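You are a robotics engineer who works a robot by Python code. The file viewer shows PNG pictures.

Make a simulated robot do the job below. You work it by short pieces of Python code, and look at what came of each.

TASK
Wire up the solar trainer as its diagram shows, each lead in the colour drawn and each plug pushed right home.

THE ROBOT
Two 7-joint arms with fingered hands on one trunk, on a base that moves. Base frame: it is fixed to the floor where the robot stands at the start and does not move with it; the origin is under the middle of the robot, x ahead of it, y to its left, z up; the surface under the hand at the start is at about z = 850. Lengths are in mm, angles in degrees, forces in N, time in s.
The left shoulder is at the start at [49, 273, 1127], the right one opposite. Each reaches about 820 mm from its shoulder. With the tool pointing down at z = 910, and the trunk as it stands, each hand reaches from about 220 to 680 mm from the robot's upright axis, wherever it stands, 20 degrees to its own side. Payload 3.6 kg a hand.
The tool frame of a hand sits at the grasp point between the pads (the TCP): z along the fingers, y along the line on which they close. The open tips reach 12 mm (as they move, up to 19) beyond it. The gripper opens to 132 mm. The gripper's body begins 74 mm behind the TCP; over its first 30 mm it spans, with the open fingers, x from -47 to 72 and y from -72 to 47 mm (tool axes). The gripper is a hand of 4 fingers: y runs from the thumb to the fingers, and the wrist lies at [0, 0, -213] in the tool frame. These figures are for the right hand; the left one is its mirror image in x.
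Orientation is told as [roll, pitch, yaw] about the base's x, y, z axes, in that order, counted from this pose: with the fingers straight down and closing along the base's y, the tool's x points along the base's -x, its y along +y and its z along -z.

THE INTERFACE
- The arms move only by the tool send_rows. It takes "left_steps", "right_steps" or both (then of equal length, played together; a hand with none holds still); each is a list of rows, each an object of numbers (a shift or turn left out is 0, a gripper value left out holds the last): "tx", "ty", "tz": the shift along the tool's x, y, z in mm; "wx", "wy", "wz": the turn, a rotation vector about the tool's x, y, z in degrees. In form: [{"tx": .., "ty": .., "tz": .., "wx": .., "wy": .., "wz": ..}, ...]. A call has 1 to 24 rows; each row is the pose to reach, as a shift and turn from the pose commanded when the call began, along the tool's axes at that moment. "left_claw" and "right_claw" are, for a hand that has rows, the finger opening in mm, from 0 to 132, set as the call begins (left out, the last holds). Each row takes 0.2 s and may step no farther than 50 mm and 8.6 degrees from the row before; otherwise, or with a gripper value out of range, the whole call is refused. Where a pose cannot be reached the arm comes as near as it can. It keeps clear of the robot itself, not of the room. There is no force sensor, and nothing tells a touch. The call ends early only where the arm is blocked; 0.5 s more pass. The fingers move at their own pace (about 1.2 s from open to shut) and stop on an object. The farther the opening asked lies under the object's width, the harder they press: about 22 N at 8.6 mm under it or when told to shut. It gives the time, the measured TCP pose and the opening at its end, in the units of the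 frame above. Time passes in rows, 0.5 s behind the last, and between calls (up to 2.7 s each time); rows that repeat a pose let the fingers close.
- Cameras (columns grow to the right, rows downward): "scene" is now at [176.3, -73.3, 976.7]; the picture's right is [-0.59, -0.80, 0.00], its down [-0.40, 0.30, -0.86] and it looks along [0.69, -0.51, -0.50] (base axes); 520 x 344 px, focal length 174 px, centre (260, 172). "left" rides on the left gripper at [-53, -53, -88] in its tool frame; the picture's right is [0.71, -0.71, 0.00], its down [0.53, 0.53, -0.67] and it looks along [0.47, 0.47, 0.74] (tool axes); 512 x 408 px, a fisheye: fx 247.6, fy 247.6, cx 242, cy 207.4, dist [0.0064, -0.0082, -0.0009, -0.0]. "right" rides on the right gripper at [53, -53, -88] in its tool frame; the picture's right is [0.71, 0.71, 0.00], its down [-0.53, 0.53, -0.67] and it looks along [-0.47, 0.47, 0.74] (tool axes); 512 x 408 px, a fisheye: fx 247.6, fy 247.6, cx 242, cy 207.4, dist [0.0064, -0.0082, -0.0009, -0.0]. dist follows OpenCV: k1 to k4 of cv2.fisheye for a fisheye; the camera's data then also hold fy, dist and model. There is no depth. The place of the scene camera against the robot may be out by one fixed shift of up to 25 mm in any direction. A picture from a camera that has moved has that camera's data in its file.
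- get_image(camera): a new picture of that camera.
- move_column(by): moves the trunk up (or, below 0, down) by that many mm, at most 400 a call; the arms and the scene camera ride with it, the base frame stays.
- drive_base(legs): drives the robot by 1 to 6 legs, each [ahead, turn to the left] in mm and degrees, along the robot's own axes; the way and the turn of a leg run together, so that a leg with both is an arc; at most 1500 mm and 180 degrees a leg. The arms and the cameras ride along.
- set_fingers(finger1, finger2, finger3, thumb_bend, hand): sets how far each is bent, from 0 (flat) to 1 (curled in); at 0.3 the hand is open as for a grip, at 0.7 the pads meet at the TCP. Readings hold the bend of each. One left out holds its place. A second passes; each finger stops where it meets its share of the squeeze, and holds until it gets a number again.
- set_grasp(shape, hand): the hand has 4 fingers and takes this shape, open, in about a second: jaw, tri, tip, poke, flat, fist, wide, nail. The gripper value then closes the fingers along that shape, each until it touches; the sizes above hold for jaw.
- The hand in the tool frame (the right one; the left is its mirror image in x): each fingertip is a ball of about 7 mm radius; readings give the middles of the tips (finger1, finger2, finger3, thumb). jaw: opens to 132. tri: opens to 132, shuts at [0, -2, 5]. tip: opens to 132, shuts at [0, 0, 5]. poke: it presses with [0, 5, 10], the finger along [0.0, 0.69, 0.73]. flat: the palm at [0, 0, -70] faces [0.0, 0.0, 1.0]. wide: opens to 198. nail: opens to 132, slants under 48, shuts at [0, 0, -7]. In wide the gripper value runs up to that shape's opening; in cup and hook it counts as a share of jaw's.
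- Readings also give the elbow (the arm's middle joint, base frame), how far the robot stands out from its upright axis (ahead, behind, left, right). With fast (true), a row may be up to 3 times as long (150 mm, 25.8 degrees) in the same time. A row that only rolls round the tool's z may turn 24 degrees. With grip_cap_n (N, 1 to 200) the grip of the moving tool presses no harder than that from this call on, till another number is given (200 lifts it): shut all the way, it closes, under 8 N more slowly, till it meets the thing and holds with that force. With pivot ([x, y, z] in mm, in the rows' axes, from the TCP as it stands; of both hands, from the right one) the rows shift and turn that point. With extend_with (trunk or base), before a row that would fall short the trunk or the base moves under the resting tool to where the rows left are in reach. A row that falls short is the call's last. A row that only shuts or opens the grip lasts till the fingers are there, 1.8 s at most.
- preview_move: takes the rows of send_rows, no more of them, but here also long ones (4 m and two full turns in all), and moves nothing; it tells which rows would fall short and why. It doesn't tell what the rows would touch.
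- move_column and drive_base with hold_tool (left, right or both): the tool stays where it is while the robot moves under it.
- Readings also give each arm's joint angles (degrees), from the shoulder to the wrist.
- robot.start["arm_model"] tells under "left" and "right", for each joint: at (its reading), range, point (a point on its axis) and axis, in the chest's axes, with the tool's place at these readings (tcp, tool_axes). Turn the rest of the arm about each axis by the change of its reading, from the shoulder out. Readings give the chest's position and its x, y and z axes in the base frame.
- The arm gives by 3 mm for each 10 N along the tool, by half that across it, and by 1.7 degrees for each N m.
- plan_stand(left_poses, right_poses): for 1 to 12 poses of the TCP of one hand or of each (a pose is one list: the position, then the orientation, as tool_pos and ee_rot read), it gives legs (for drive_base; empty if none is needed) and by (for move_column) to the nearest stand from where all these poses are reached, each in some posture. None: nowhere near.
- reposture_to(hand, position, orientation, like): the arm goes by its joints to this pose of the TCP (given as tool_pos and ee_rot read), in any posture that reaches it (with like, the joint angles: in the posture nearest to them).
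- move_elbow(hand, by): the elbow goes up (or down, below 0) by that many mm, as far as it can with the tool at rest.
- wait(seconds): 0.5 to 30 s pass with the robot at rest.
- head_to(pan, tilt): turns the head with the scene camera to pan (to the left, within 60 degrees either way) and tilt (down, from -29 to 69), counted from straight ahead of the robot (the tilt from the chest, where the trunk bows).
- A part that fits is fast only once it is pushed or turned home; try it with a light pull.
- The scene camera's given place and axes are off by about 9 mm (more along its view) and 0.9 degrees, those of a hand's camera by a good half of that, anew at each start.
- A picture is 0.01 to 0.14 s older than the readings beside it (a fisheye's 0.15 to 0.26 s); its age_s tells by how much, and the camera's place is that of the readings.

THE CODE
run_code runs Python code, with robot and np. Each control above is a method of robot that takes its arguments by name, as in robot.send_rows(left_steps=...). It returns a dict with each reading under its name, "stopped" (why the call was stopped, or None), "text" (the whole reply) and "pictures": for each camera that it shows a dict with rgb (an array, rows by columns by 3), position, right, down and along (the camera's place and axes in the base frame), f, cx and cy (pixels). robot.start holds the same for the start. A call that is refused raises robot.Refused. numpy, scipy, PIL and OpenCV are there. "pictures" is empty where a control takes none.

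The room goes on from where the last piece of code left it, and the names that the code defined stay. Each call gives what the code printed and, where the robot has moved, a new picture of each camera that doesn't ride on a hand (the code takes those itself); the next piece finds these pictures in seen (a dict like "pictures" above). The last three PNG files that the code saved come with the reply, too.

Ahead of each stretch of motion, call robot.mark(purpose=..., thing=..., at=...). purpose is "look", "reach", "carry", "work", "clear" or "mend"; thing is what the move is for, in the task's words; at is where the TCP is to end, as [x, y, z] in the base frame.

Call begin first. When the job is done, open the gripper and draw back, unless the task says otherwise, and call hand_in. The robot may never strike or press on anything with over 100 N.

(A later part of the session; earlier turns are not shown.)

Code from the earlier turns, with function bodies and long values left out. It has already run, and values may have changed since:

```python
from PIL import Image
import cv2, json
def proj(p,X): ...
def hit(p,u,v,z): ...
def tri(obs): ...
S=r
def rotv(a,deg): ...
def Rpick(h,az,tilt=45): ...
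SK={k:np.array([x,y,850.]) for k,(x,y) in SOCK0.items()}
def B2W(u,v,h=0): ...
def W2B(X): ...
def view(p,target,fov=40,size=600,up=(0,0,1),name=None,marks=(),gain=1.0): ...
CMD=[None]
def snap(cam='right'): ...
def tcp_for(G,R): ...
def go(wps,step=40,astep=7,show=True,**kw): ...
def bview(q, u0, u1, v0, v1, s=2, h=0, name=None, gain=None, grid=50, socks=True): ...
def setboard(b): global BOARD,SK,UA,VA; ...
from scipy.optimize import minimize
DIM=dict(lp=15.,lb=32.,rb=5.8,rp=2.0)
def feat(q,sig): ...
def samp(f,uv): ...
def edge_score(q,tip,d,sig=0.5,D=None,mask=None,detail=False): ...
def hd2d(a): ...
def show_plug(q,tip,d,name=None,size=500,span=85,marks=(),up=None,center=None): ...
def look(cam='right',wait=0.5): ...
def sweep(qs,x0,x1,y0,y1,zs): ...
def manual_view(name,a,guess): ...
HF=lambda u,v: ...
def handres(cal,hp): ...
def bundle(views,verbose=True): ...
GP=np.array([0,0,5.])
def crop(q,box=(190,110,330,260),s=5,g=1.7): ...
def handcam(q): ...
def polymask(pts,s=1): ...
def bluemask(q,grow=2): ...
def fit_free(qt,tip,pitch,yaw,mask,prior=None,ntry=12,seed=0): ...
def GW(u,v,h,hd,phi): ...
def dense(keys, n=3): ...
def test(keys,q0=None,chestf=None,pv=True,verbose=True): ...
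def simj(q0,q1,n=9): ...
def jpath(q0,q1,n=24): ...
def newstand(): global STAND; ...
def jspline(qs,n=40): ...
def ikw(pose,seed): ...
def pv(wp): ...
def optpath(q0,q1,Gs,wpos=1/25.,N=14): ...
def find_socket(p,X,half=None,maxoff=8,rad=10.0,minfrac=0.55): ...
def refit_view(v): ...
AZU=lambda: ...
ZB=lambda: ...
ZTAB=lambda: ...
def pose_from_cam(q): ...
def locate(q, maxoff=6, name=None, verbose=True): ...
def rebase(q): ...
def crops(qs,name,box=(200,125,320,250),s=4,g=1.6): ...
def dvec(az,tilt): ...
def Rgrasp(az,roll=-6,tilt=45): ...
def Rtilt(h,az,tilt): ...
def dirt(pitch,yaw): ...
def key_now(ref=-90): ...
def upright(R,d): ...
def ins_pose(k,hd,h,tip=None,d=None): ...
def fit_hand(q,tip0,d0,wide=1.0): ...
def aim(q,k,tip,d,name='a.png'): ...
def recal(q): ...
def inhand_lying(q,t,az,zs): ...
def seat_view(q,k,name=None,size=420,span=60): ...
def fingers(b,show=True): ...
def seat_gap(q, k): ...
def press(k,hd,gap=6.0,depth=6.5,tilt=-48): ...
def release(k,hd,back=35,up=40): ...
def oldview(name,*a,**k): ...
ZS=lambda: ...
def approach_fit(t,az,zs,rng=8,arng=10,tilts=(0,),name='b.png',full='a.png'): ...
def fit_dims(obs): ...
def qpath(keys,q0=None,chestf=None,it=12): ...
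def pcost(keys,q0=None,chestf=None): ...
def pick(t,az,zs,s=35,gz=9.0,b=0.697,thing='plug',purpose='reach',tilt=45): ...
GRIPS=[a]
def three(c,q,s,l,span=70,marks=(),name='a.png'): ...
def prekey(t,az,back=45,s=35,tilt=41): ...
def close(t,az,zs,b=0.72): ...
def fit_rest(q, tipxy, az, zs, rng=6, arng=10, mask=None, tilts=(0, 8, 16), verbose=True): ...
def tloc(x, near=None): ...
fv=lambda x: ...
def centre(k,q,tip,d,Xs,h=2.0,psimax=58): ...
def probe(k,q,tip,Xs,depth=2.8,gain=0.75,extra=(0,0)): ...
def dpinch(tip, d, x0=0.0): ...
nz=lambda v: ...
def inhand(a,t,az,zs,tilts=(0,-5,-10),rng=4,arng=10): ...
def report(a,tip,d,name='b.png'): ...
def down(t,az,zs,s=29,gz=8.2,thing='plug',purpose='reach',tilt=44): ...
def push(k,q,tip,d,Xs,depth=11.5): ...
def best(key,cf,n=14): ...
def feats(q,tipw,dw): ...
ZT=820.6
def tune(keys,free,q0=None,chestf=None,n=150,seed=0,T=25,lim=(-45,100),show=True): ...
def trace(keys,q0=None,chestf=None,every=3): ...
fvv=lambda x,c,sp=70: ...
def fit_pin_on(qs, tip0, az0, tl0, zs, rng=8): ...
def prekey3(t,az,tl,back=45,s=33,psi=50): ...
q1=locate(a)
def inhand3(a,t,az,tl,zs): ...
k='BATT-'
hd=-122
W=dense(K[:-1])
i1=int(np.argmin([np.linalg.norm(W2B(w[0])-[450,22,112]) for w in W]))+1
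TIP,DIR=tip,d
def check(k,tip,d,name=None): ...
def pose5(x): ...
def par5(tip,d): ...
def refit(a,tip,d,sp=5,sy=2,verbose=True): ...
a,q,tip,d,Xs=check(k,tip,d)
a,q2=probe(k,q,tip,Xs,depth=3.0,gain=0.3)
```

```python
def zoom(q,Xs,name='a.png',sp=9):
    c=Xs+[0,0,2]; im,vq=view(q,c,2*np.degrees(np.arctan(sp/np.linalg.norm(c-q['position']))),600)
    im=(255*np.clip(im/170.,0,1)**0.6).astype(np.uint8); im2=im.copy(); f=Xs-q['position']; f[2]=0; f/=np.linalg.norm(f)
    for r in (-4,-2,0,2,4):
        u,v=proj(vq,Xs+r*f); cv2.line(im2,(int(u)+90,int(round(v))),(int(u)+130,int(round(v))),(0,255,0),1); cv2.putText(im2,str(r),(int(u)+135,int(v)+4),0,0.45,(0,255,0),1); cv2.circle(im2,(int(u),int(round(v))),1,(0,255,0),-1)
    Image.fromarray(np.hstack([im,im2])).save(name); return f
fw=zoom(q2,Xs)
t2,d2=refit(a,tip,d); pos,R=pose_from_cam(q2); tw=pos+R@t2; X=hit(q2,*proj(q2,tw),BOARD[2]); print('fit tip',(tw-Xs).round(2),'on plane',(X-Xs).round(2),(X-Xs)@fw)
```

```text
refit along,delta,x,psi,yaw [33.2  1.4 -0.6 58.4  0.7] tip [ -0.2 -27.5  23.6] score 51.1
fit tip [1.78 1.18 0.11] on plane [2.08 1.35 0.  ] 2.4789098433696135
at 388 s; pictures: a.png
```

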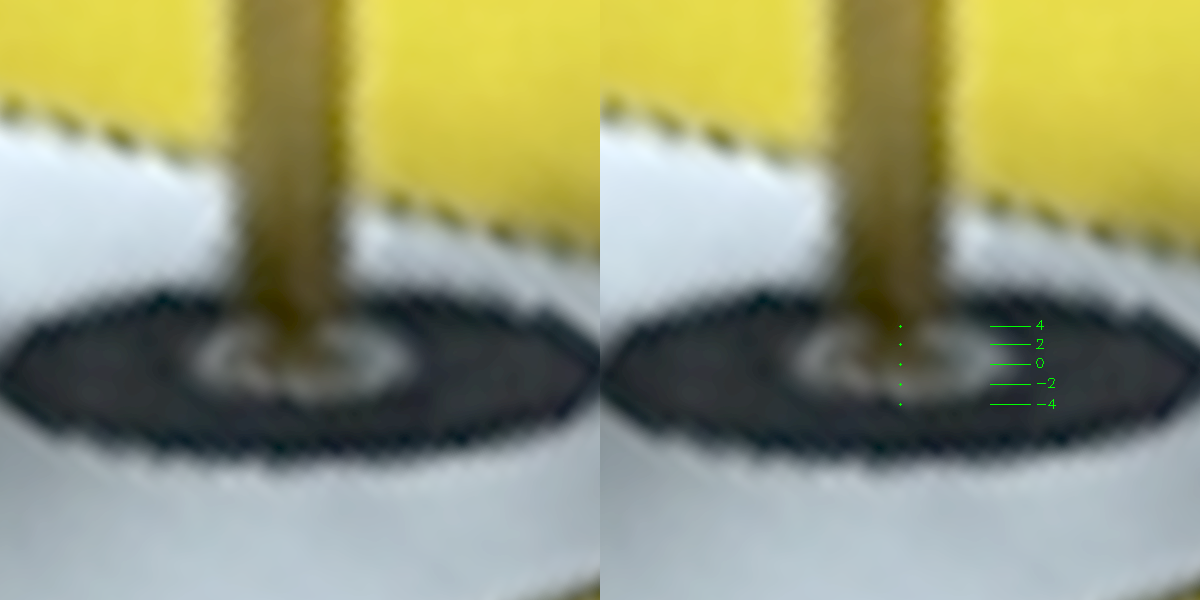

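```python
tip=R.T@(Xs+0.9*(X-Xs)-pos); d=d2; print(tip.round(1))
p_,Rc=CMD[0]; e=pos+R@tip-Xs
go([(p_+[0,0,3.4],Rc),(p_+[0,0,3.4]-np.r_[e[:2],0],Rc)],step=3,show=False)
def rigid(k,tip,d):
    a=look(); q=locate(a); Xs=aim(q,k,tip,d,'b.png'); zoom(q,Xs); return a,q,Xs
a,q,Xs=rigid(k,tip,d)
```

```text
[ -0.2 -27.6  23.8]
located by 5 sockets: shift [-1.9  0.4 -0.8] rot [0.01 0.07 0.  ] rms 0.05
pin - hole [-0.67 -1.39  0.99] lean [-1.3 -2.1]
at 389 s; pictures: scene, b.png, a.png
```

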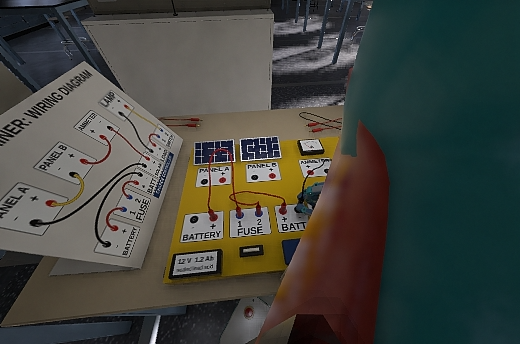

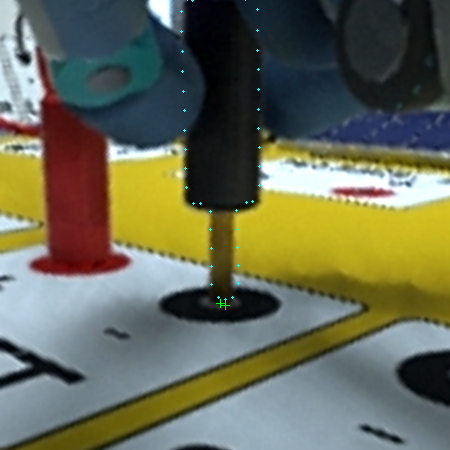

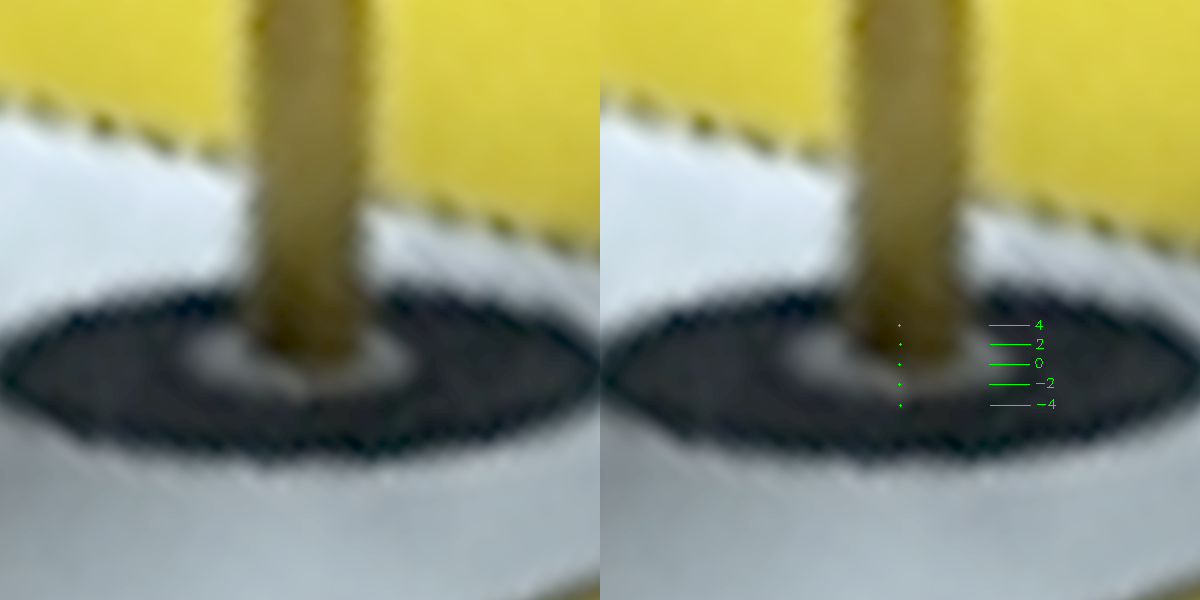

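```python
tip,d=refit(a,tip,d,sp=2,sy=1); pos,R=pose_from_cam(q); print((pos+R@tip-Xs).round(2))
a,q2=probe(k,q,tip,Xs,depth=3.5,gain=0.0,extra=(0.3,0.4))
```

```text
refit along,delta,x,psi,yaw [34.1  1.  -0.4 56.7  0.4] tip [ -0.1 -28.   24.6] score 51.0
[-0.53 -0.94  0.23]
located by 5 sockets: shift [-0.9  0.4 -1. ] rot [-0.09  0.06 -0.04] rms 0.07
  pin - hole if rigid [-0.6 -0.  -3. ] tips [9.3, -0.2, 7.0] [-10.4, -0.2, 6.8]
at 391 s; pictures: scene, b.png
```

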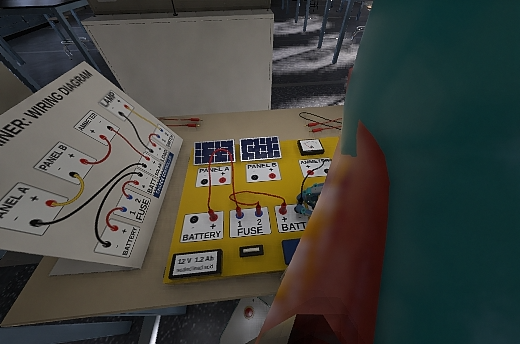

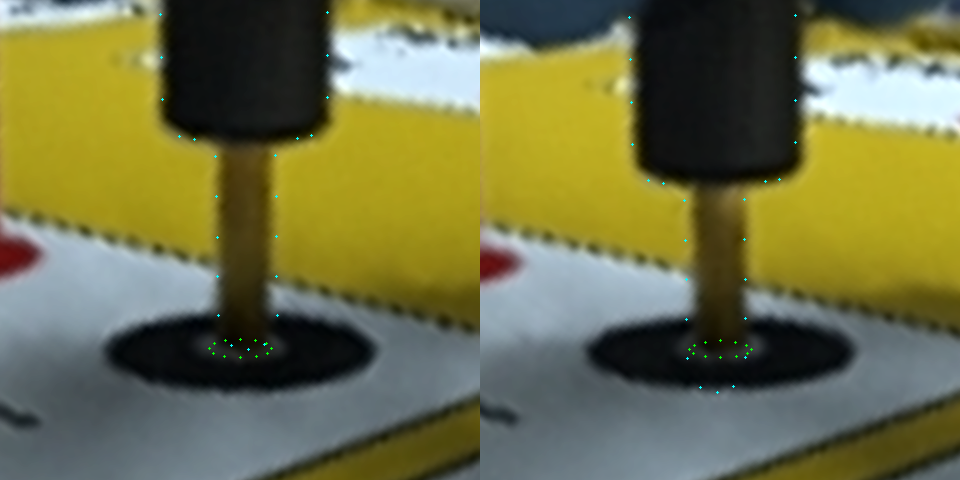

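```python
a,q,dep=push(k,q2,tip,d,Xs,11)
```

```text
straighten by [ 0.4 -0.4  0. ]
located by 4 sockets: shift [-1.3 -0.6 -1.1] rot [-0.04  0.   -0.01] rms 0.08
  depth if rigid 9.6 tips [9.3, -0.2, 7.0] [-10.4, -0.2, 6.8] camera [334. -84.  27.]
at 393 s; pictures: scene, b.png
```

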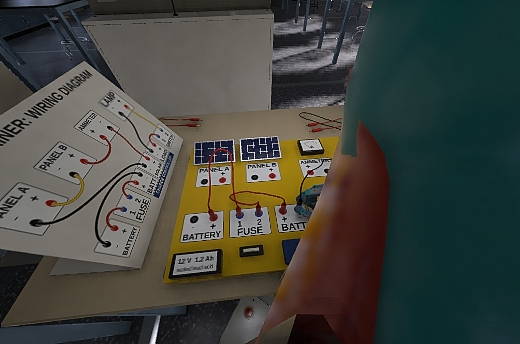

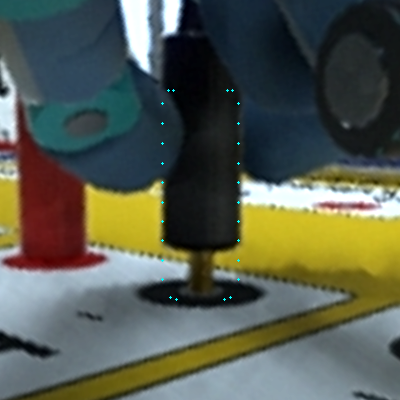

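```python
rebase(q); CMD[0]=(CMD[0][0]-[0,0,1.2],CMD[0][1])
q=press(k,hd,gap=7.2)
seat_view(q,k,'b.png',size=500);
```

```text
tips [17.9, -0.3, 5.3] [-17.8, 0.1, 5.1]
  tips [6.7, 0.4, 5.2] [-6.7, 0.4, 4.7]
located by 6 sockets: shift [-0.6 -0.3 -1.3] rot [0.05 0.07 0.08] rms 0.07
  give [-0.6  0.4  4.9] tips [7.0, 0.2, 2.7] [-5.3, -0.1, 4.5]
at 398 s; pictures: scene, b.png
```

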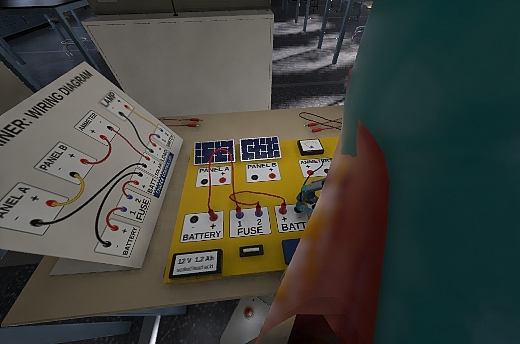

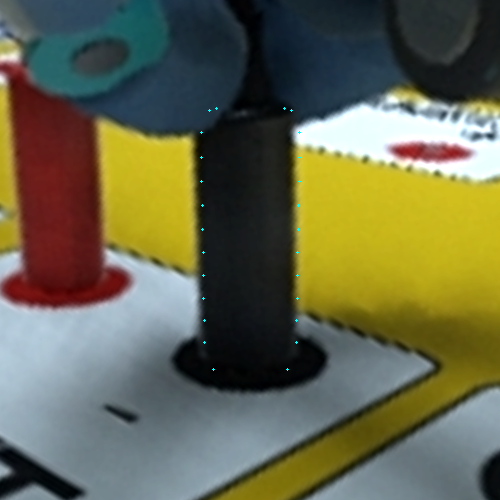

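```python
q=release(k,hd)
im=seat_view(q,k,size=400)
l=locate(snap('left')); s=locate(snap('scene'))
Image.fromarray(np.hstack([bview(l,180,660,-40,280,s=1.25,h=0),im])).save('a.png')
Image.fromarray(np.clip(q['rgb']*1.4,0,255).astype(np.uint8)).save('b.png')
```

```text
located by 6 sockets: shift [-0.8 -0.1 -0.7] rot [0.02 0.03 0.04] rms 0.03
located by 8 sockets: shift [ 0.4 -0.6 -0.3] rot [ 0.11 -0.    0.03] rms 0.06
located by 6 sockets: shift [-0.1  1.4 -0.6] rot [-0.12 -0.17  0.04] rms 0.04
at 402 s; pictures: scene, a.png, b.png
```

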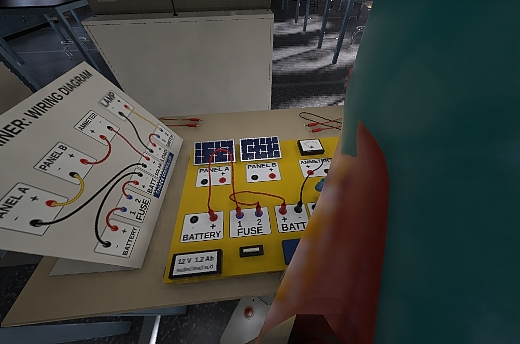

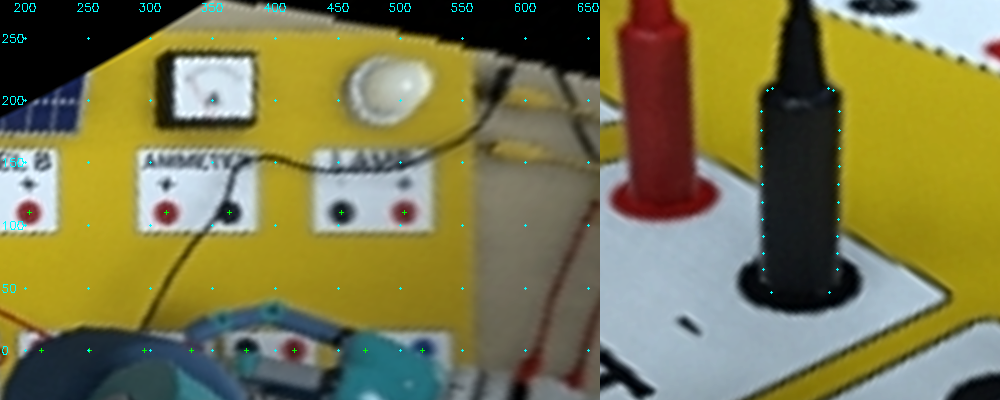

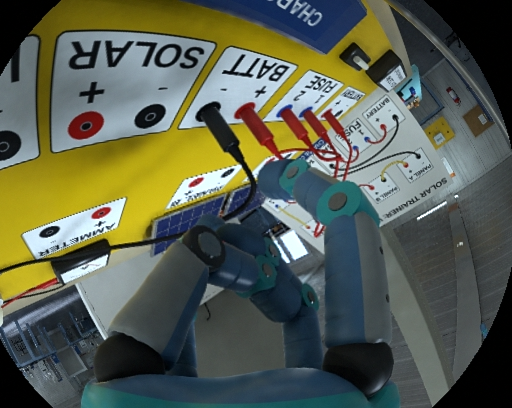

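```python
print(len(GRIPS),[W2B(g['position']).round().tolist() for g in GRIPS[-4:]])
qa=locate(GRIPS[-3]); qb=locate(GRIPS[-1])
c=B2W(588,215,-12)
vs=[view(x,c,fvv(x,c,45),450,gain=1.5,up=(0,0,1) if x is not l else VA) for x in (qa,qb,q1,l)]
Image.fromarray(np.vstack([np.hstack([v[0] for v in vs[:2]]),np.hstack([v[0] for v in vs[2:]])])).save('a.png')
```

```text
19 [[564.0, 268.0, 609.0], [395.0, 23.0, 224.0], [660.0, 7.0, 83.0], [508.0, -40.0, 182.0]]
located by 14 sockets: shift [-1.4  0.7 -0.4] rot [ 0.11 -0.05  0.01] rms 0.06
located by 8 sockets: shift [-0.6  0.2 -0.2] rot [0.   0.05 0.08] rms 0.05
at 402 s; pictures: a.png
```

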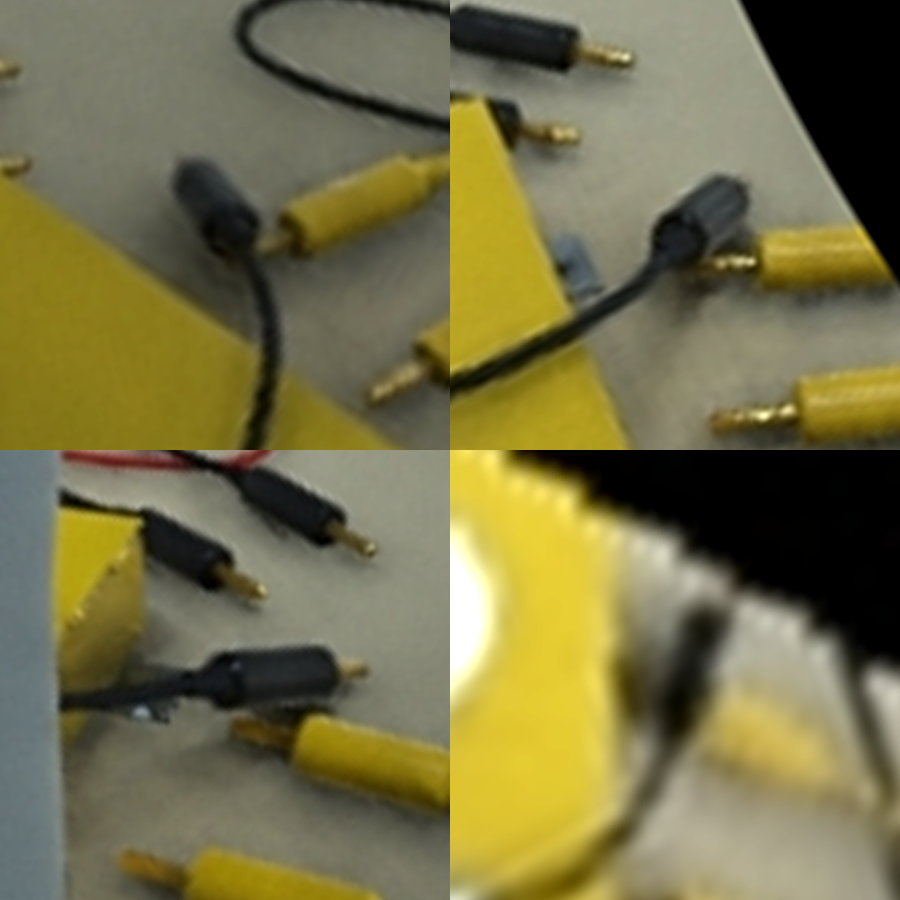

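```python
V=[v[1] for v in vs]
Xt,e=tri([(V[0],181,157),(V[1],748-450,182),(V[2],370,668-450)]); print('tip',W2B(Xt).round(1),e)
Xr,e=tri([(V[0],232,232),(V[1],680-450,240),(V[2],225,678-450)]); print('rear',W2B(Xr).round(1),e)
dd=nz(Xt-Xr); print(np.linalg.norm(Xt-Xr),np.degrees(np.arctan2(dd[1],dd[0]))-AZU(),np.degrees(np.arcsin(-dd[2])))
print('edge',[W2B(hit(V[i],u,v,BOARD[2])).round(1) for i,u,v in ((0,100,245),(0,300,383),(1,35,100),(1,150,390))])
for n,o in (('Y far tip',[(V[1],698-450,262),(V[2],233,728-450)]),('Y near tip',[(V[0],366,400),(V[1],712-450,421),(V[2],120,860-450)])): print(n,W2B(tri(o)[0]).round(1))
```

```text
tip [613.2 251.3 -29.3] [array([9.2, 0.1]), array([-14.9,  -4.2]), array([6.4, 3.9])]
rear [588.2 213.1 -12.9] [array([0.5, 0.2]), array([-1. , -6.3]), array([-1.3,  5.9])]
48.492703560865394 56.88941497930439 19.807849253943484
edge [array([557.5, 217.6,   0. ]), array([557.9, 166.4,   0. ]), array([558.4, 253.7,   0. ]), array([557.4, 158.6,   0. ])]
Y far tip [591.4 209.9 -19.7]
Y near tip [581.2 170.4 -24.3]
at 402 s; pictures: none, as the robot has not moved
```

```python
g=GRIPS[-2]; qt=handcam(g); im=cv2.resize(np.clip(g['rgb'][150:400,220:400]*1.5,0,255).astype(np.uint8),None,fx=4,fy=4,interpolation=cv2.INTER_CUBIC)
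for x in range(0,61,10):
    for z in range(-80,21,10):
        u,v=(proj(qt,np.array([x,-7.,z]))-[220,150]+0.5)*4
        if 0<u<720 and 0<v<1000:
            cv2.circle(im,(int(u),int(v)),2,(255,255,0),-1); cv2.putText(im,f'{x},{z}',(int(u)+2,int(v)-2),0,0.38,(255,255,0),1)
Image.fromarray(im).save('a.png')
```

```text
at 402 s; pictures: a.png
```

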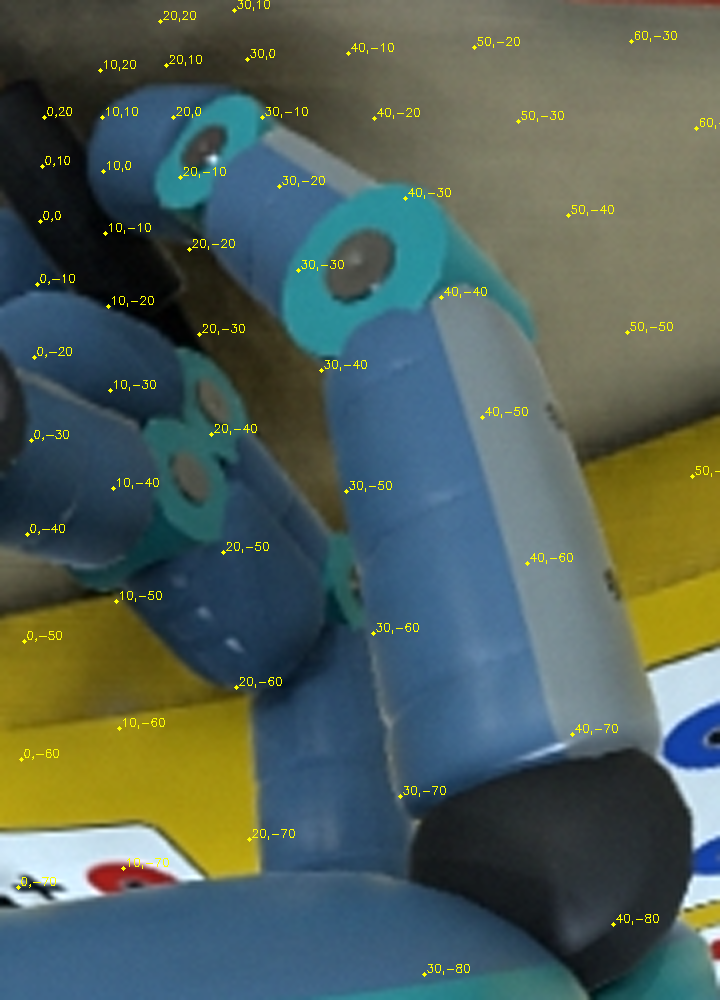

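```python
t=Xt.copy(); az=AZU()+57; tl=20
k0=tuple(key_now(-130)); k1=prekey3(t,az,tl,48,s=34,psi=50); print(np.round(k0),np.round(k1))
keys=[k0,(370,20,105,-110,75),(510,125,105,-75,42),k1]
K=tune(keys,{(i,c):12 for i in (1,2) for c in (3,4)},n=100); trace(K); pv(dense(K))
```

```text
[ 283.  -11.   71. -122.   93.] [587. 211.  27. -48.  25.]
cost 38.0 -> 19.7 in 99
[[ 283.  -11.   71. -122.   93.]
 [ 370.   20.  105. -106.   69.]
 [ 510.  125.  105.  -75.   36.]
 [ 587.  211.   27.  -48.   25.]]
[307.  -6.  86.] [-46.  66. -44. 126. -62. -28.  91.] 0.0
[370.  19. 109.] [-38.  91. -55. 134. -40. -29.  80.] 0.0
[433.  59. 110.] [-23. 101. -67. 133. -11. -26.  51.] 0.0
[494. 111. 110.] [-14. 105. -74. 129.   9. -30.  20.] 0.0
[551. 167.  82.] [-14. 100. -76. 116.   5. -31.   5.] 0.0
[586. 209.  32.] [-15.  90. -77.  99.  -7. -28.  -0.] 0.0
  preview 17 rows: every row is in reach
at 402 s; pictures: scene
```

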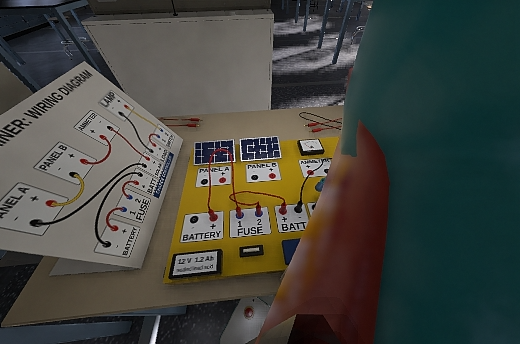

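```python
robot.mark(purpose="reach",thing="second plug of the black lead",at=list(GW(*k1)[0].round()))
fingers(0.648,False)
go(dense(K),step=34,astep=7.5)
a=look(); q1=locate(a); rebase(q1)
t,az,tl=fit_pin_on([(q1,bluemask(a),1),(qb,None,0.4)],t,az,tl,ZT,rng=5)
im=show_plug(q1,t,dvec(az,tl),size=408); Image.fromarray(np.hstack([im,np.clip(a['rgb']*1.4,0,255).astype(np.uint8)])).save('b.png')
```

```text
t 406.4 stop None pos [351.5, -602.0, 883.9] [-20.1, 0.2, 42.6] q [-22.8, 89.7, -66.6, 98.2, -3.2, -27.1, -6.6] elb [298.3, -557.0, 1373.6] chest [-64.0, -90.0, 1393.6] [-60.2, -92.3, 39.6]
  meas-cmd [ 1.6 -1.2  1.3] [-0.2  0.1  0.2]
located by 2 sockets: shift [ 0.7 -0.1 -0.4] rot [ 0.02 -0.06  0.01] rms 0.06
  tip [611.5 240.  -29. ] heading 64.1 tilt 34.6 score 50.7
at 407 s; pictures: scene, b.png
```

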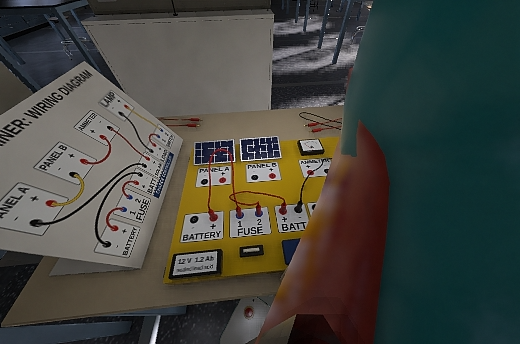

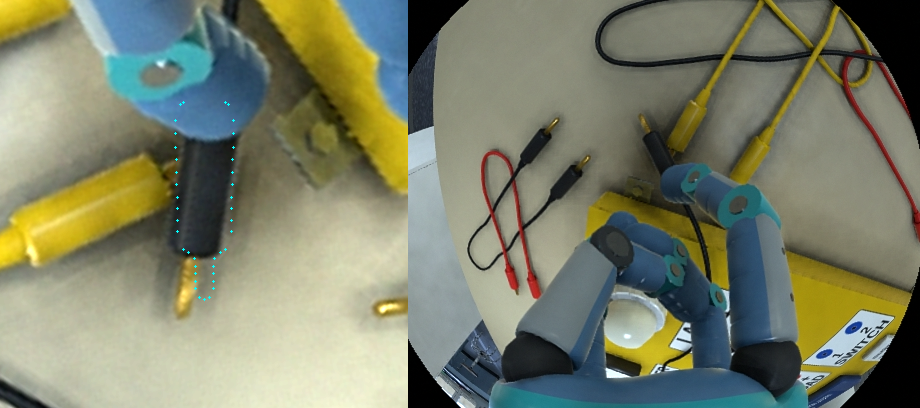

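```python
c=t-25*dvec(az,tl); vq=view(q1,c,2*np.degrees(np.arctan(85/2/np.linalg.norm(c-q1['position']))),408,up=-dvec(az,tl))[1]
t0=hit(vq,183,316,ZT+1.5); print(W2B(t0).round(1))
def fit_tilts(q,m,t0,az0,zs,tilts,arng=15):
    out=[]
    for tl_ in tilts:
        def pose(x): return np.r_[x[:2],zs+DIM['rp']*(1-np.sin(np.radians(tl_)))],dvec(x[2]*3,tl_)
        sc=lambda x,sig:-edge_score(q,*pose(x),sig,None,m)
        st=sorted([(sc(x,1.0),i,x) for i,x in enumerate(np.array([t0[0]+dx,t0[1]+dy,(az0+da)/3]) for dx in (-1.5,0,1.5) for dy in (-1.5,0,1.5) for da in np.arange(-arng,arng+1,3))],key=lambda t:t[0])
        r=min((minimize(sc,x,args=(0.4,),method='Nelder-Mead',options=dict(initial_simplex=x+np.vstack([0*x,np.eye(3)*0.7]),xatol=.03,fatol=.005)) for _,_,x in st[:3]),key=lambda r:r.fun)
        out.append((-r.fun,pose(r.x)[0],r.x[2]*3,tl_)); print(tl_,round(-r.fun,1),W2B(out[-1][1]).round(1),round(r.x[2]*3-AZU(),1))
    return max(out,key=lambda o:o[0])[1:]
t,az,tl=fit_tilts(q1,bluemask(a),t0,AZU()+55,ZT,(10,14,18,22,26,30))
l=locate(snap('left'))
Image.fromarray(np.hstack([show_plug(q1,t,dvec(az,tl),size=500),show_plug(l,t,dvec(az,tl),size=500,up=VA)])).save('b.png')
```

```text
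[618.2 240.  -28.4]
10 41.0 [619.5 240.7 -28.1] 44.8
14 41.7 [619.3 240.4 -28.3] 45.6
18 42.2 [618.9 240.  -28.4] 46.7
22 42.0 [618.4 239.7 -28.6] 48.3
26 41.4 [617.8 239.5 -28.7] 50.9
30 41.5 [617.  238.8 -28.8] 52.6
located by 10 sockets: shift [ 0.5 -0.5 -0.2] rot [0.11 0.   0.03] rms 0.06
at 407 s; pictures: b.png
```

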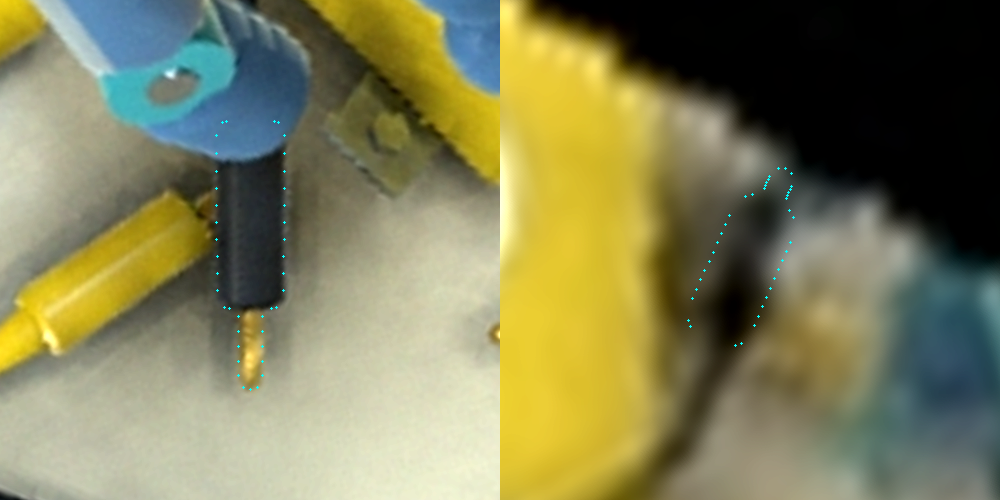

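```python
t=B2W(618.6,239.8,-28.5); az=AZU()+48; tl=21
R=Rpick('right',az-11,21); G=t-37*dvec(az,tl); print(W2B(G).round(1))
robot.mark(purpose="reach",thing="second plug of the black lead",at=list(tcp_for(G,R).round()))
go([(tcp_for(G,R)-16*R[:,2],R),(tcp_for(G-[0,0,0.7],R),R)],step=12,show=False)
a=look(); q=locate(a); pos,R_=pose_from_cam(q); print(W2B(pos+R_@GP).round(1))
t,az,tl=fit_tilts(q,bluemask(a),t,az,ZT,(12,16,20,24,28),arng=9); report(a,R_.T@(t-pos),R_.T@dvec(az,tl))
```

```text
[595.5 214.1 -15.2]
located by 1 sockets: shift [ 0.3  0.1 -0. ] rot [ 0.   -0.01  0.01] rms 0.01
[595.1 215.  -14.4]
12 49.6 [619.5 241.5 -28.2] 43.0
16 51.5 [619.2 241.3 -28.4] 45.0
20 50.1 [618.8 241.1 -28.5] 47.3
24 47.4 [618.8 241.3 -28.6] 51.0
28 47.2 [618.7 241.3 -28.8] 53.9
  along 38.1 offset x -1.4 dpinch 0.8 psi 53.0 tips [16.6, -1.0, 5.6] [-17.4, -0.3, 5.1] half 17.0
at 409 s; pictures: scene, b.png
```

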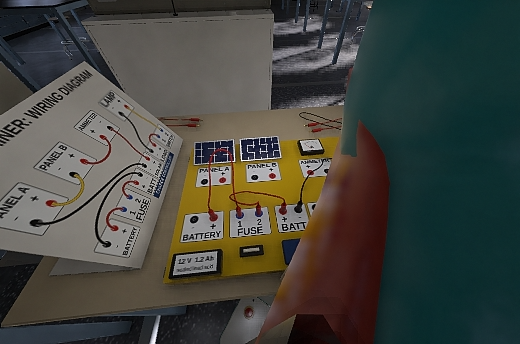

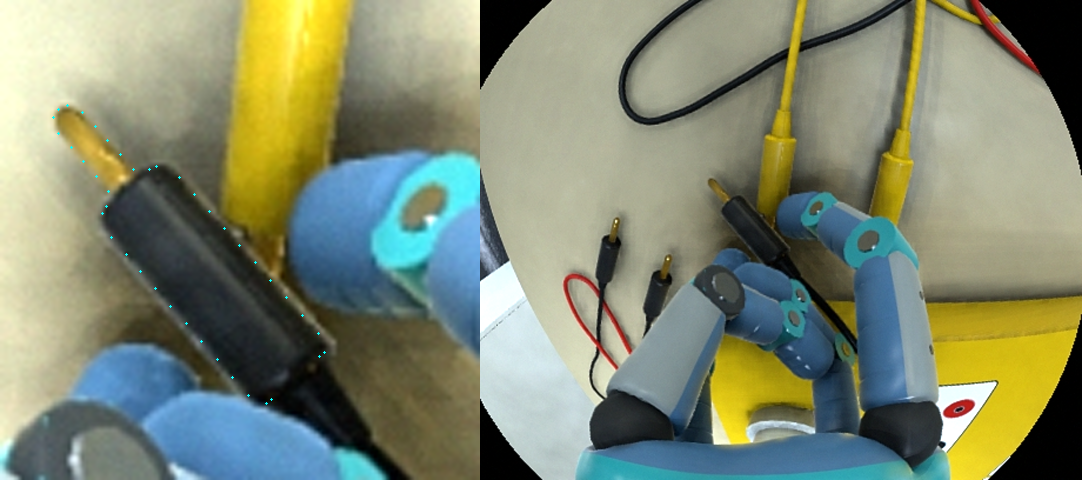

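```python
p_,R=CMD[0]; go([(p_+2*dvec(az,tl)+[0,0,-1.3],R)],step=4,show=False)
fingers(0.697); a=look(); q=locate(recal(a),verbose=False); pos,R_=pose_from_cam(q); print(W2B(pos+R_@GP).round(1))
TIP,DIR=refit(a,R_.T@(t-pos),R_.T@dvec(az+1,18),sp=3,sy=4); report(a,TIP,DIR); GRIPS.append(a); rebase(q)
```

```text
tips [10.1, 0.8, 7.4] [-11.0, 1.0, 6.9]
[594.8 214.9 -15.6]
  refit along,delta,x,psi,yaw [37.7 -0.8 -0.2 52.8 -7.2] tip [ -4.9 -30.2  27. ] score 42.3
  along 37.7 offset x -0.2 dpinch -1.2 psi 53.0 tips [9.6, -0.1, 5.6] [-11.0, 1.0, 6.9] half 10.3
at 412 s; pictures: scene, b.png
```

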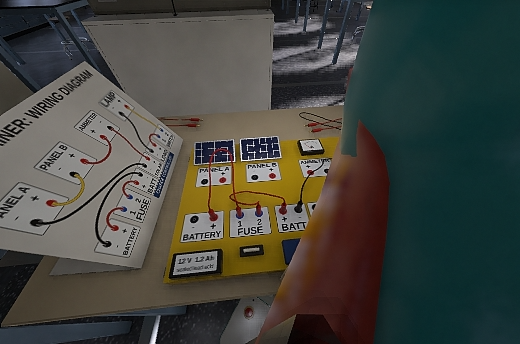

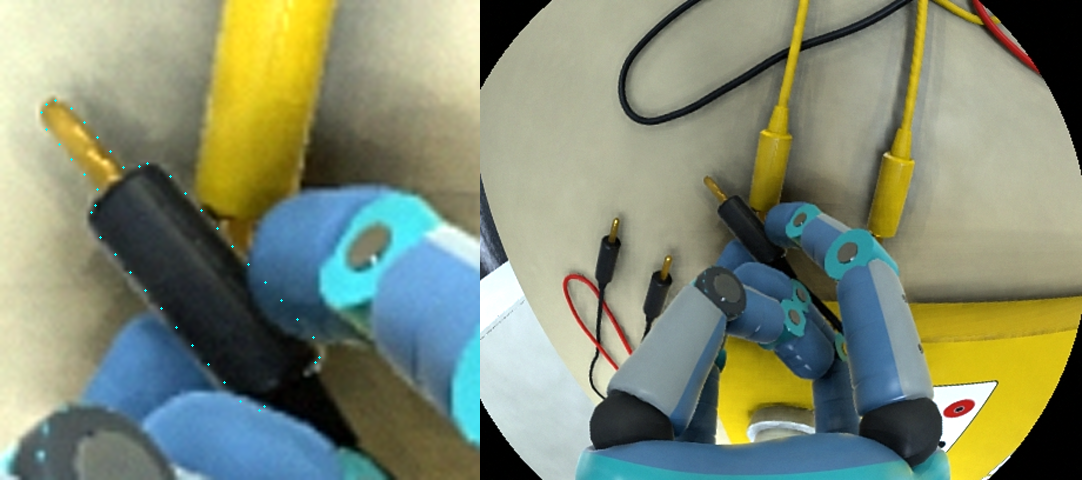

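```python
k='BATTERY-'; hd=-203; k0=tuple(key_now()); print(np.round(k0))
keys=[k0,(591,210,32,-68,25),(535,150,100,-78,30),(400,120,125,-100,35),(250,105,145,-130,45),(110,62,165,-165,62),(18,8,130,-195,88),(1,0,70,hd,97),(0,0,24,hd,98)]
K=tune(keys,{(i,c):12 for i in (2,3,4,5,6) for c in (3,4)},n=200); trace(K); pv(dense(K))
```

```text
[595. 215. -16. -67.  25.]
cost 74.6 -> 50.5 in 199
[[ 595.  215.  -16.  -67.   25.]
 [ 591.  210.   32.  -68.   25.]
 [ 535.  150.  100.  -91.   21.]
 [ 400.  120.  125. -107.   36.]
 [ 250.  105.  145. -134.   38.]
 [ 110.   62.  165. -169.   55.]
 [  18.    8.  130. -193.   80.]
 [   1.    0.   70. -203.   97.]
 [   0.    0.   24. -203.   98.]]
[591. 210.  30.] [-17.  89. -69.  96.  18. -27.  -6.] 0.0
[548. 160.  96.] [-17. 100. -66. 119.  30. -43.   8.] 0.0
[450. 128. 123.] [-13. 103. -60. 131.  41. -44.  18.] 0.0
[330. 113. 140.] [ -2.  93. -52. 135.  54. -60.  33.] 0.0
[227. 101. 153.] [ 11.  77. -47. 133.  60. -78.  55.] 0.0
[151.  78. 167.] [ 17.  63. -47. 134.  50. -89.  83.] 0.0
[ 86.  49. 168.] [  27.   47.  -57.  132.   33. -103.  108.] 0.0
[ 29.  12. 144.] [  51.   31.  -87.  117.   34. -108.  146.] 0.0
[ 3. -3. 95.] [  60.    9. -105.   87.   44. -111.  165.] 0.0
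[-1. -4. 27.] [  51.   -1. -109.   63.   38. -104.  161.] 0.0
  preview 29 rows: every row is in reach
at 412 s; pictures: scene
```

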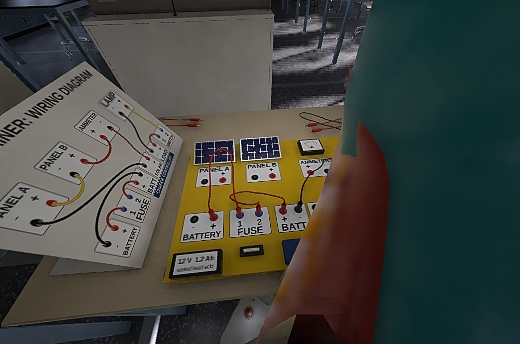

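```python
W=dense(K[:-1]); near=lambda P:int(np.argmin([np.linalg.norm(W2B(w[0])-P) for w in W]))+1
i1=near([250,105,145])
robot.mark(purpose="carry",thing="black lead to BATTERY minus",at=list(GW(*K[-1])[0].round()))
go(W[:i1],step=24,astep=7)
a=look(); tip,d=refit(a,TIP,DIR); report(a,tip,d); GRIPS.append(a)
s=snap('scene'); Image.fromarray(np.clip(s['rgb'][80:300,140:380]*1.7,0,255).astype(np.uint8)).resize((840,770),Image.BICUBIC).save('a.png')
```

```text
t 416.0 stop None pos [335.0, -259.2, 995.9] [-7.9, -0.2, -42.3] q [9.8, 83.0, -50.5, 133.7, 60.8, -72.2, 47.6] elb [365.8, -496.9, 1337.0] chest [-63.7, -88.4, 1389.1] [-60.2, -92.3, 39.6]
  meas-cmd [ 2.  -0.5 -3.2] [-0.4  0.1 -0.1]
  refit along,delta,x,psi,yaw [37.8 -0.5  0.6 57.3 -6.4] tip [ -3.6 -31.9  24.9] score 49.8
  along 37.7 offset x 0.6 dpinch 0.7 psi 57.0 tips [10.3, 0.1, 7.2] [-9.1, -0.4, 6.8] half 9.7
at 417 s; pictures: scene, b.png, a.png
```

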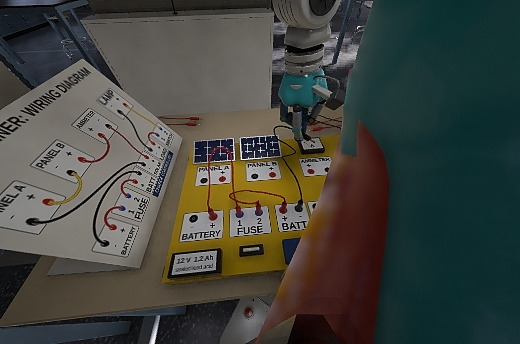

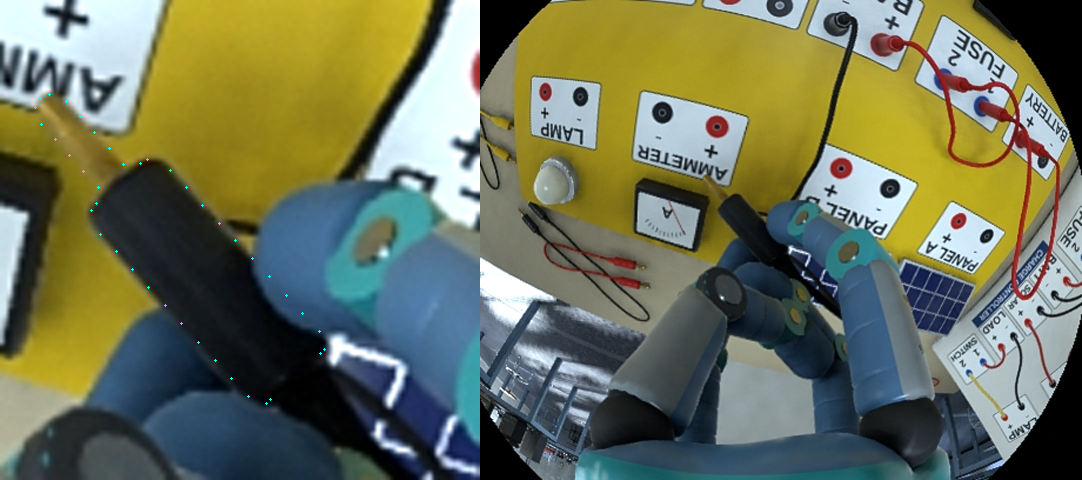

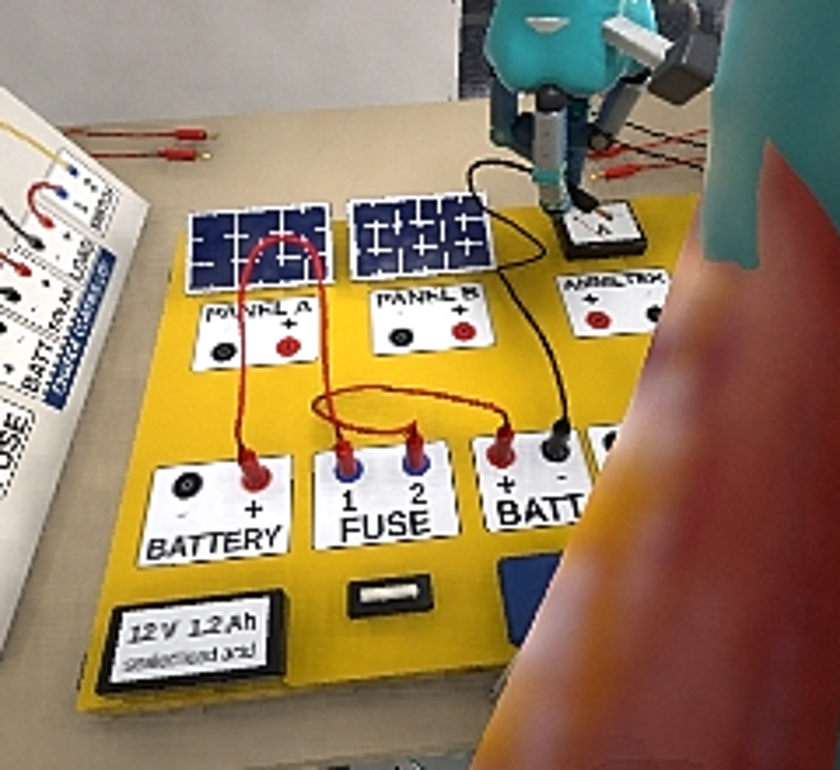

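```python
TIP,DIR=tip,d
p_i,R_i=ins_pose(k,hd,14); R_i=R_i; 
def limit_psi(R,psimax):
    ps=np.degrees(np.arccos(-R[2,2]))
    return R if ps<=psimax else rotv(np.cross(R[:,2],[0,0,-1.]),ps-psimax)@R
R_i=limit_psi(R_i,54); p_i=SK[k]+[0,0,14]-R_i@TIP
wp=W[i1:]+[(p_i,R_i)]
if pv(wp+[(p_i-[0,0,26],R_i)]):
    go(wp,step=24,astep=7)
    a,q,tip,d,Xs=check(k,TIP,DIR)
```

```text
preview 17 rows: every row is in reach
t 420.3 stop None pos [297.4, 17.7, 899.3] [54.0, 5.7, -113.0] q [47.6, 5.0, -100.2, 74.3, 25.0, -112.3, 161.2] elb [288.9, -118.5, 1173.6] chest [-63.7, -88.8, 1389.4] [-60.2, -92.3, 39.6]
  meas-cmd [ 3.8 -1.1 -5.8] [-0.5 -0.1 -0.3]
located by 2 sockets: shift [-1.1  1.4 -1. ] rot [-0.03  0.03  0.06] rms 0.1
  refit along,delta,x,psi,yaw [38.6  0.1 -0.1 58.9 -4.4] tip [ -3.  -32.9  25. ] score 57.5
pin - hole [3.74 0.59 5.79] lean [-4.   3.2]
  tips [10.3, 0.1, 7.2] [-9.1, -0.4, 6.8] camera [-68. -88.  57.] q [47.6, 5.1, -100.2, 74.5, 25.0, -112.3, 161.2]
at 421 s; pictures: scene, b.png
```

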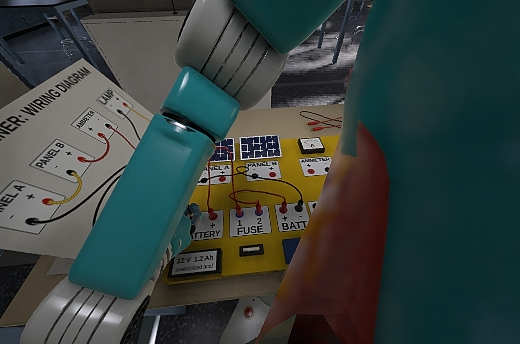

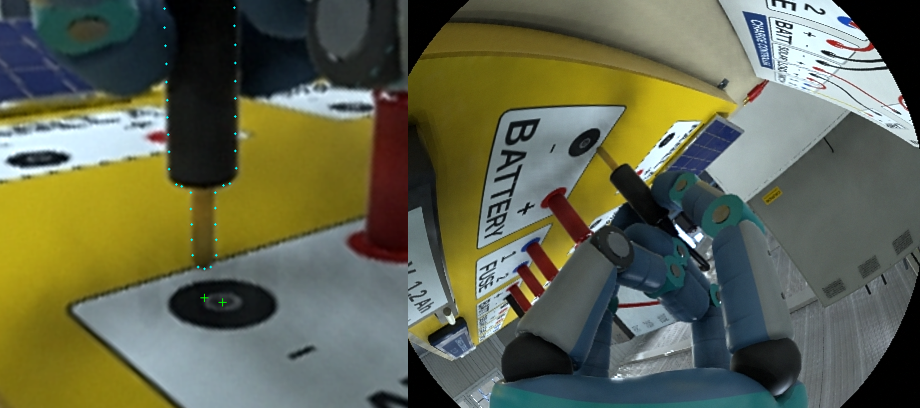

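```python
x=par5(tip,d); x[4]=-7.4; x[3]=54; tip,d=refit(a,*pose5(x),sp=4,sy=0.5); Xs=aim(q,k,tip,d,'a.png')
centre(k,q,tip,d,Xs,h=2.2,psimax=55)
def check(k,tip,d,name=None,sy=0.6):
    a=look(); q=locate(a,name=name); tip,d=refit(a,tip,d,sp=6,sy=sy); Xs=aim(q,k,tip,d,'b.png'); print('  tips',S['right_fingertips'][0],S['right_fingertips'][2],'camera',W2B(q['position']).round(),'q',S['right_joint angles'])
    g=min(2.0,235/max(np.percentile(a['rgb'].max(2),97),1)); im=np.array(Image.open('b.png').resize((408,408)))
    Image.fromarray(np.hstack([im,np.clip(a['rgb']*float(g),0,255).astype(np.uint8)])).save('b.png')
    return a,q,tip,d,Xs
a,q,tip,d,Xs=check(k,tip,d)
```

```text
refit along,delta,x,psi,yaw [39.1 -0.2  0.1 54.8 -6.8] tip [ -4.5 -31.8  27.2] score 54.6
pin - hole [ 5.36 -1.65  5.2 ] lean [-1.2 -0.6]
located by 2 sockets: shift [-0.4  1.  -1.1] rot [-0.    0.02  0.03] rms 0.06
  refit along,delta,x,psi,yaw [38.5 -0.5  0.3 54.6 -6.8] tip [ -4.3 -31.5  26.7] score 56.4
pin - hole [-0.56  0.99  2.93] lean [-0.  -0.2]
  tips [10.3, 0.1, 7.2] [-9.1, -0.4, 6.8] camera [-69. -95.  54.] q [46.9, 3.5, -100.7, 72.7, 24.1, -112.5, 162.0]
at 422 s; pictures: scene, a.png, b.png
```

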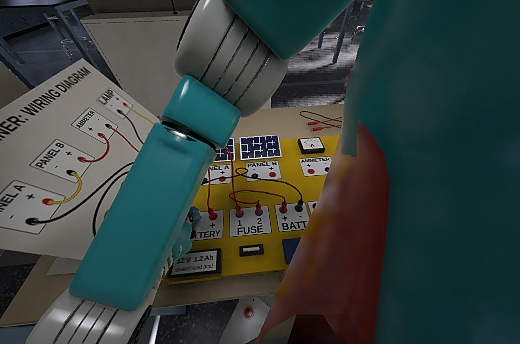

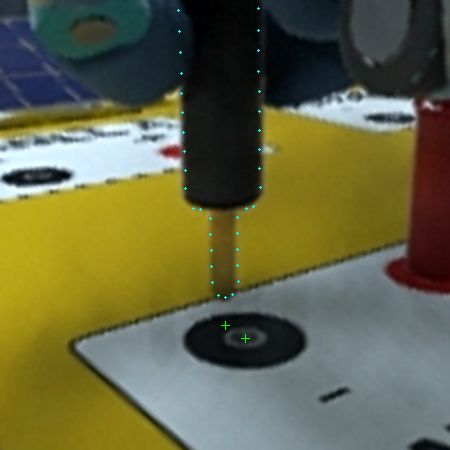

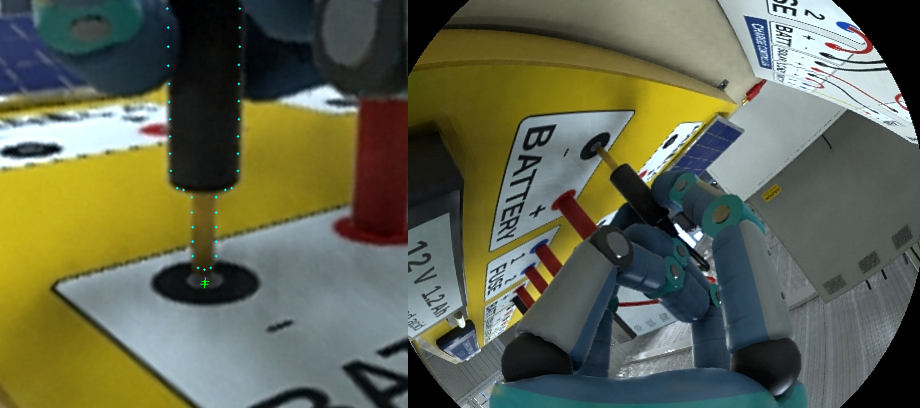

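```python
a,q2=probe(k,q,tip,Xs,depth=3.0,gain=0.6)
```

```text
located by 2 sockets: shift [-0.1  1.  -0.9] rot [0.01 0.02 0.03] rms 0.05
  pin - hole if rigid [-0.   0.  -2.9] tips [10.3, 0.1, 7.2] [-9.1, -0.4, 6.8]
at 424 s; pictures: scene, b.png
```

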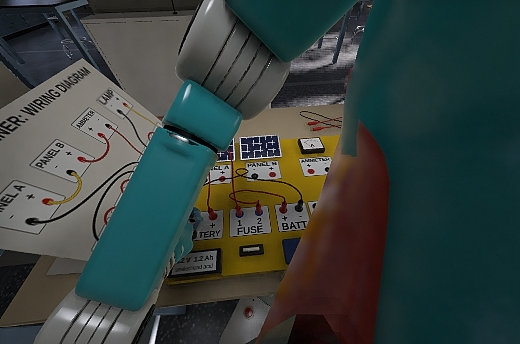

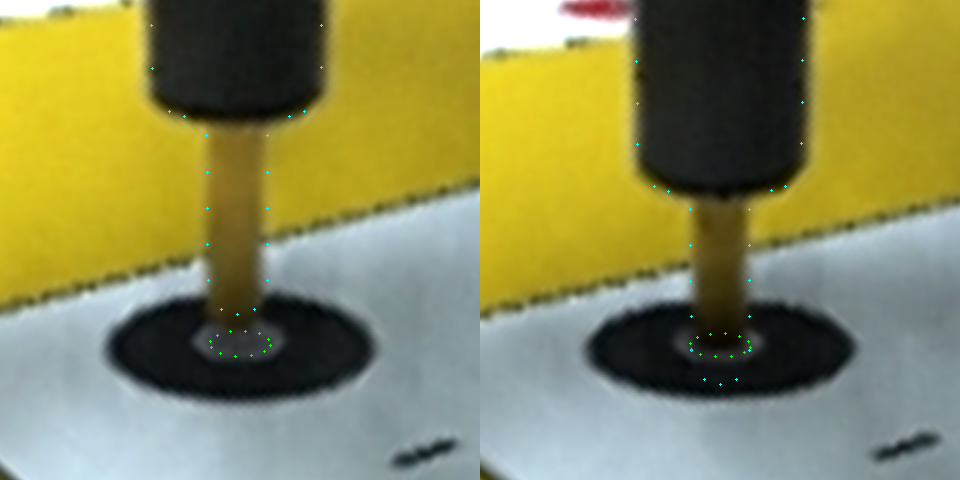

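```python
a,q,dep=push(k,q2,tip,d,Xs,11)
rebase(q); CMD[0]=(CMD[0][0]-[0,0,max(0,11-dep)],CMD[0][1])
R=Rtilt('right',hd,-48); ld=hd2d(hd+180); p0=tcp_for(SK[k]+[0,0,45]+ld,R)
pv([(p0,R),(p0-[0,0,14],R),(p0+[0,0,26]-35*ld,R)])
```

```text
straighten by [ 0.  -0.2  0. ]
located by 2 sockets: shift [-0.8  1.  -1.8] rot [0.01 0.02 0.03] rms 0.07
  depth if rigid 9.9 tips [10.3, 0.1, 7.2] [-9.1, -0.4, 6.8] camera [-68. -94.  40.]
  preview 5 rows: every row is in reach
at 426 s; pictures: scene, b.png
```

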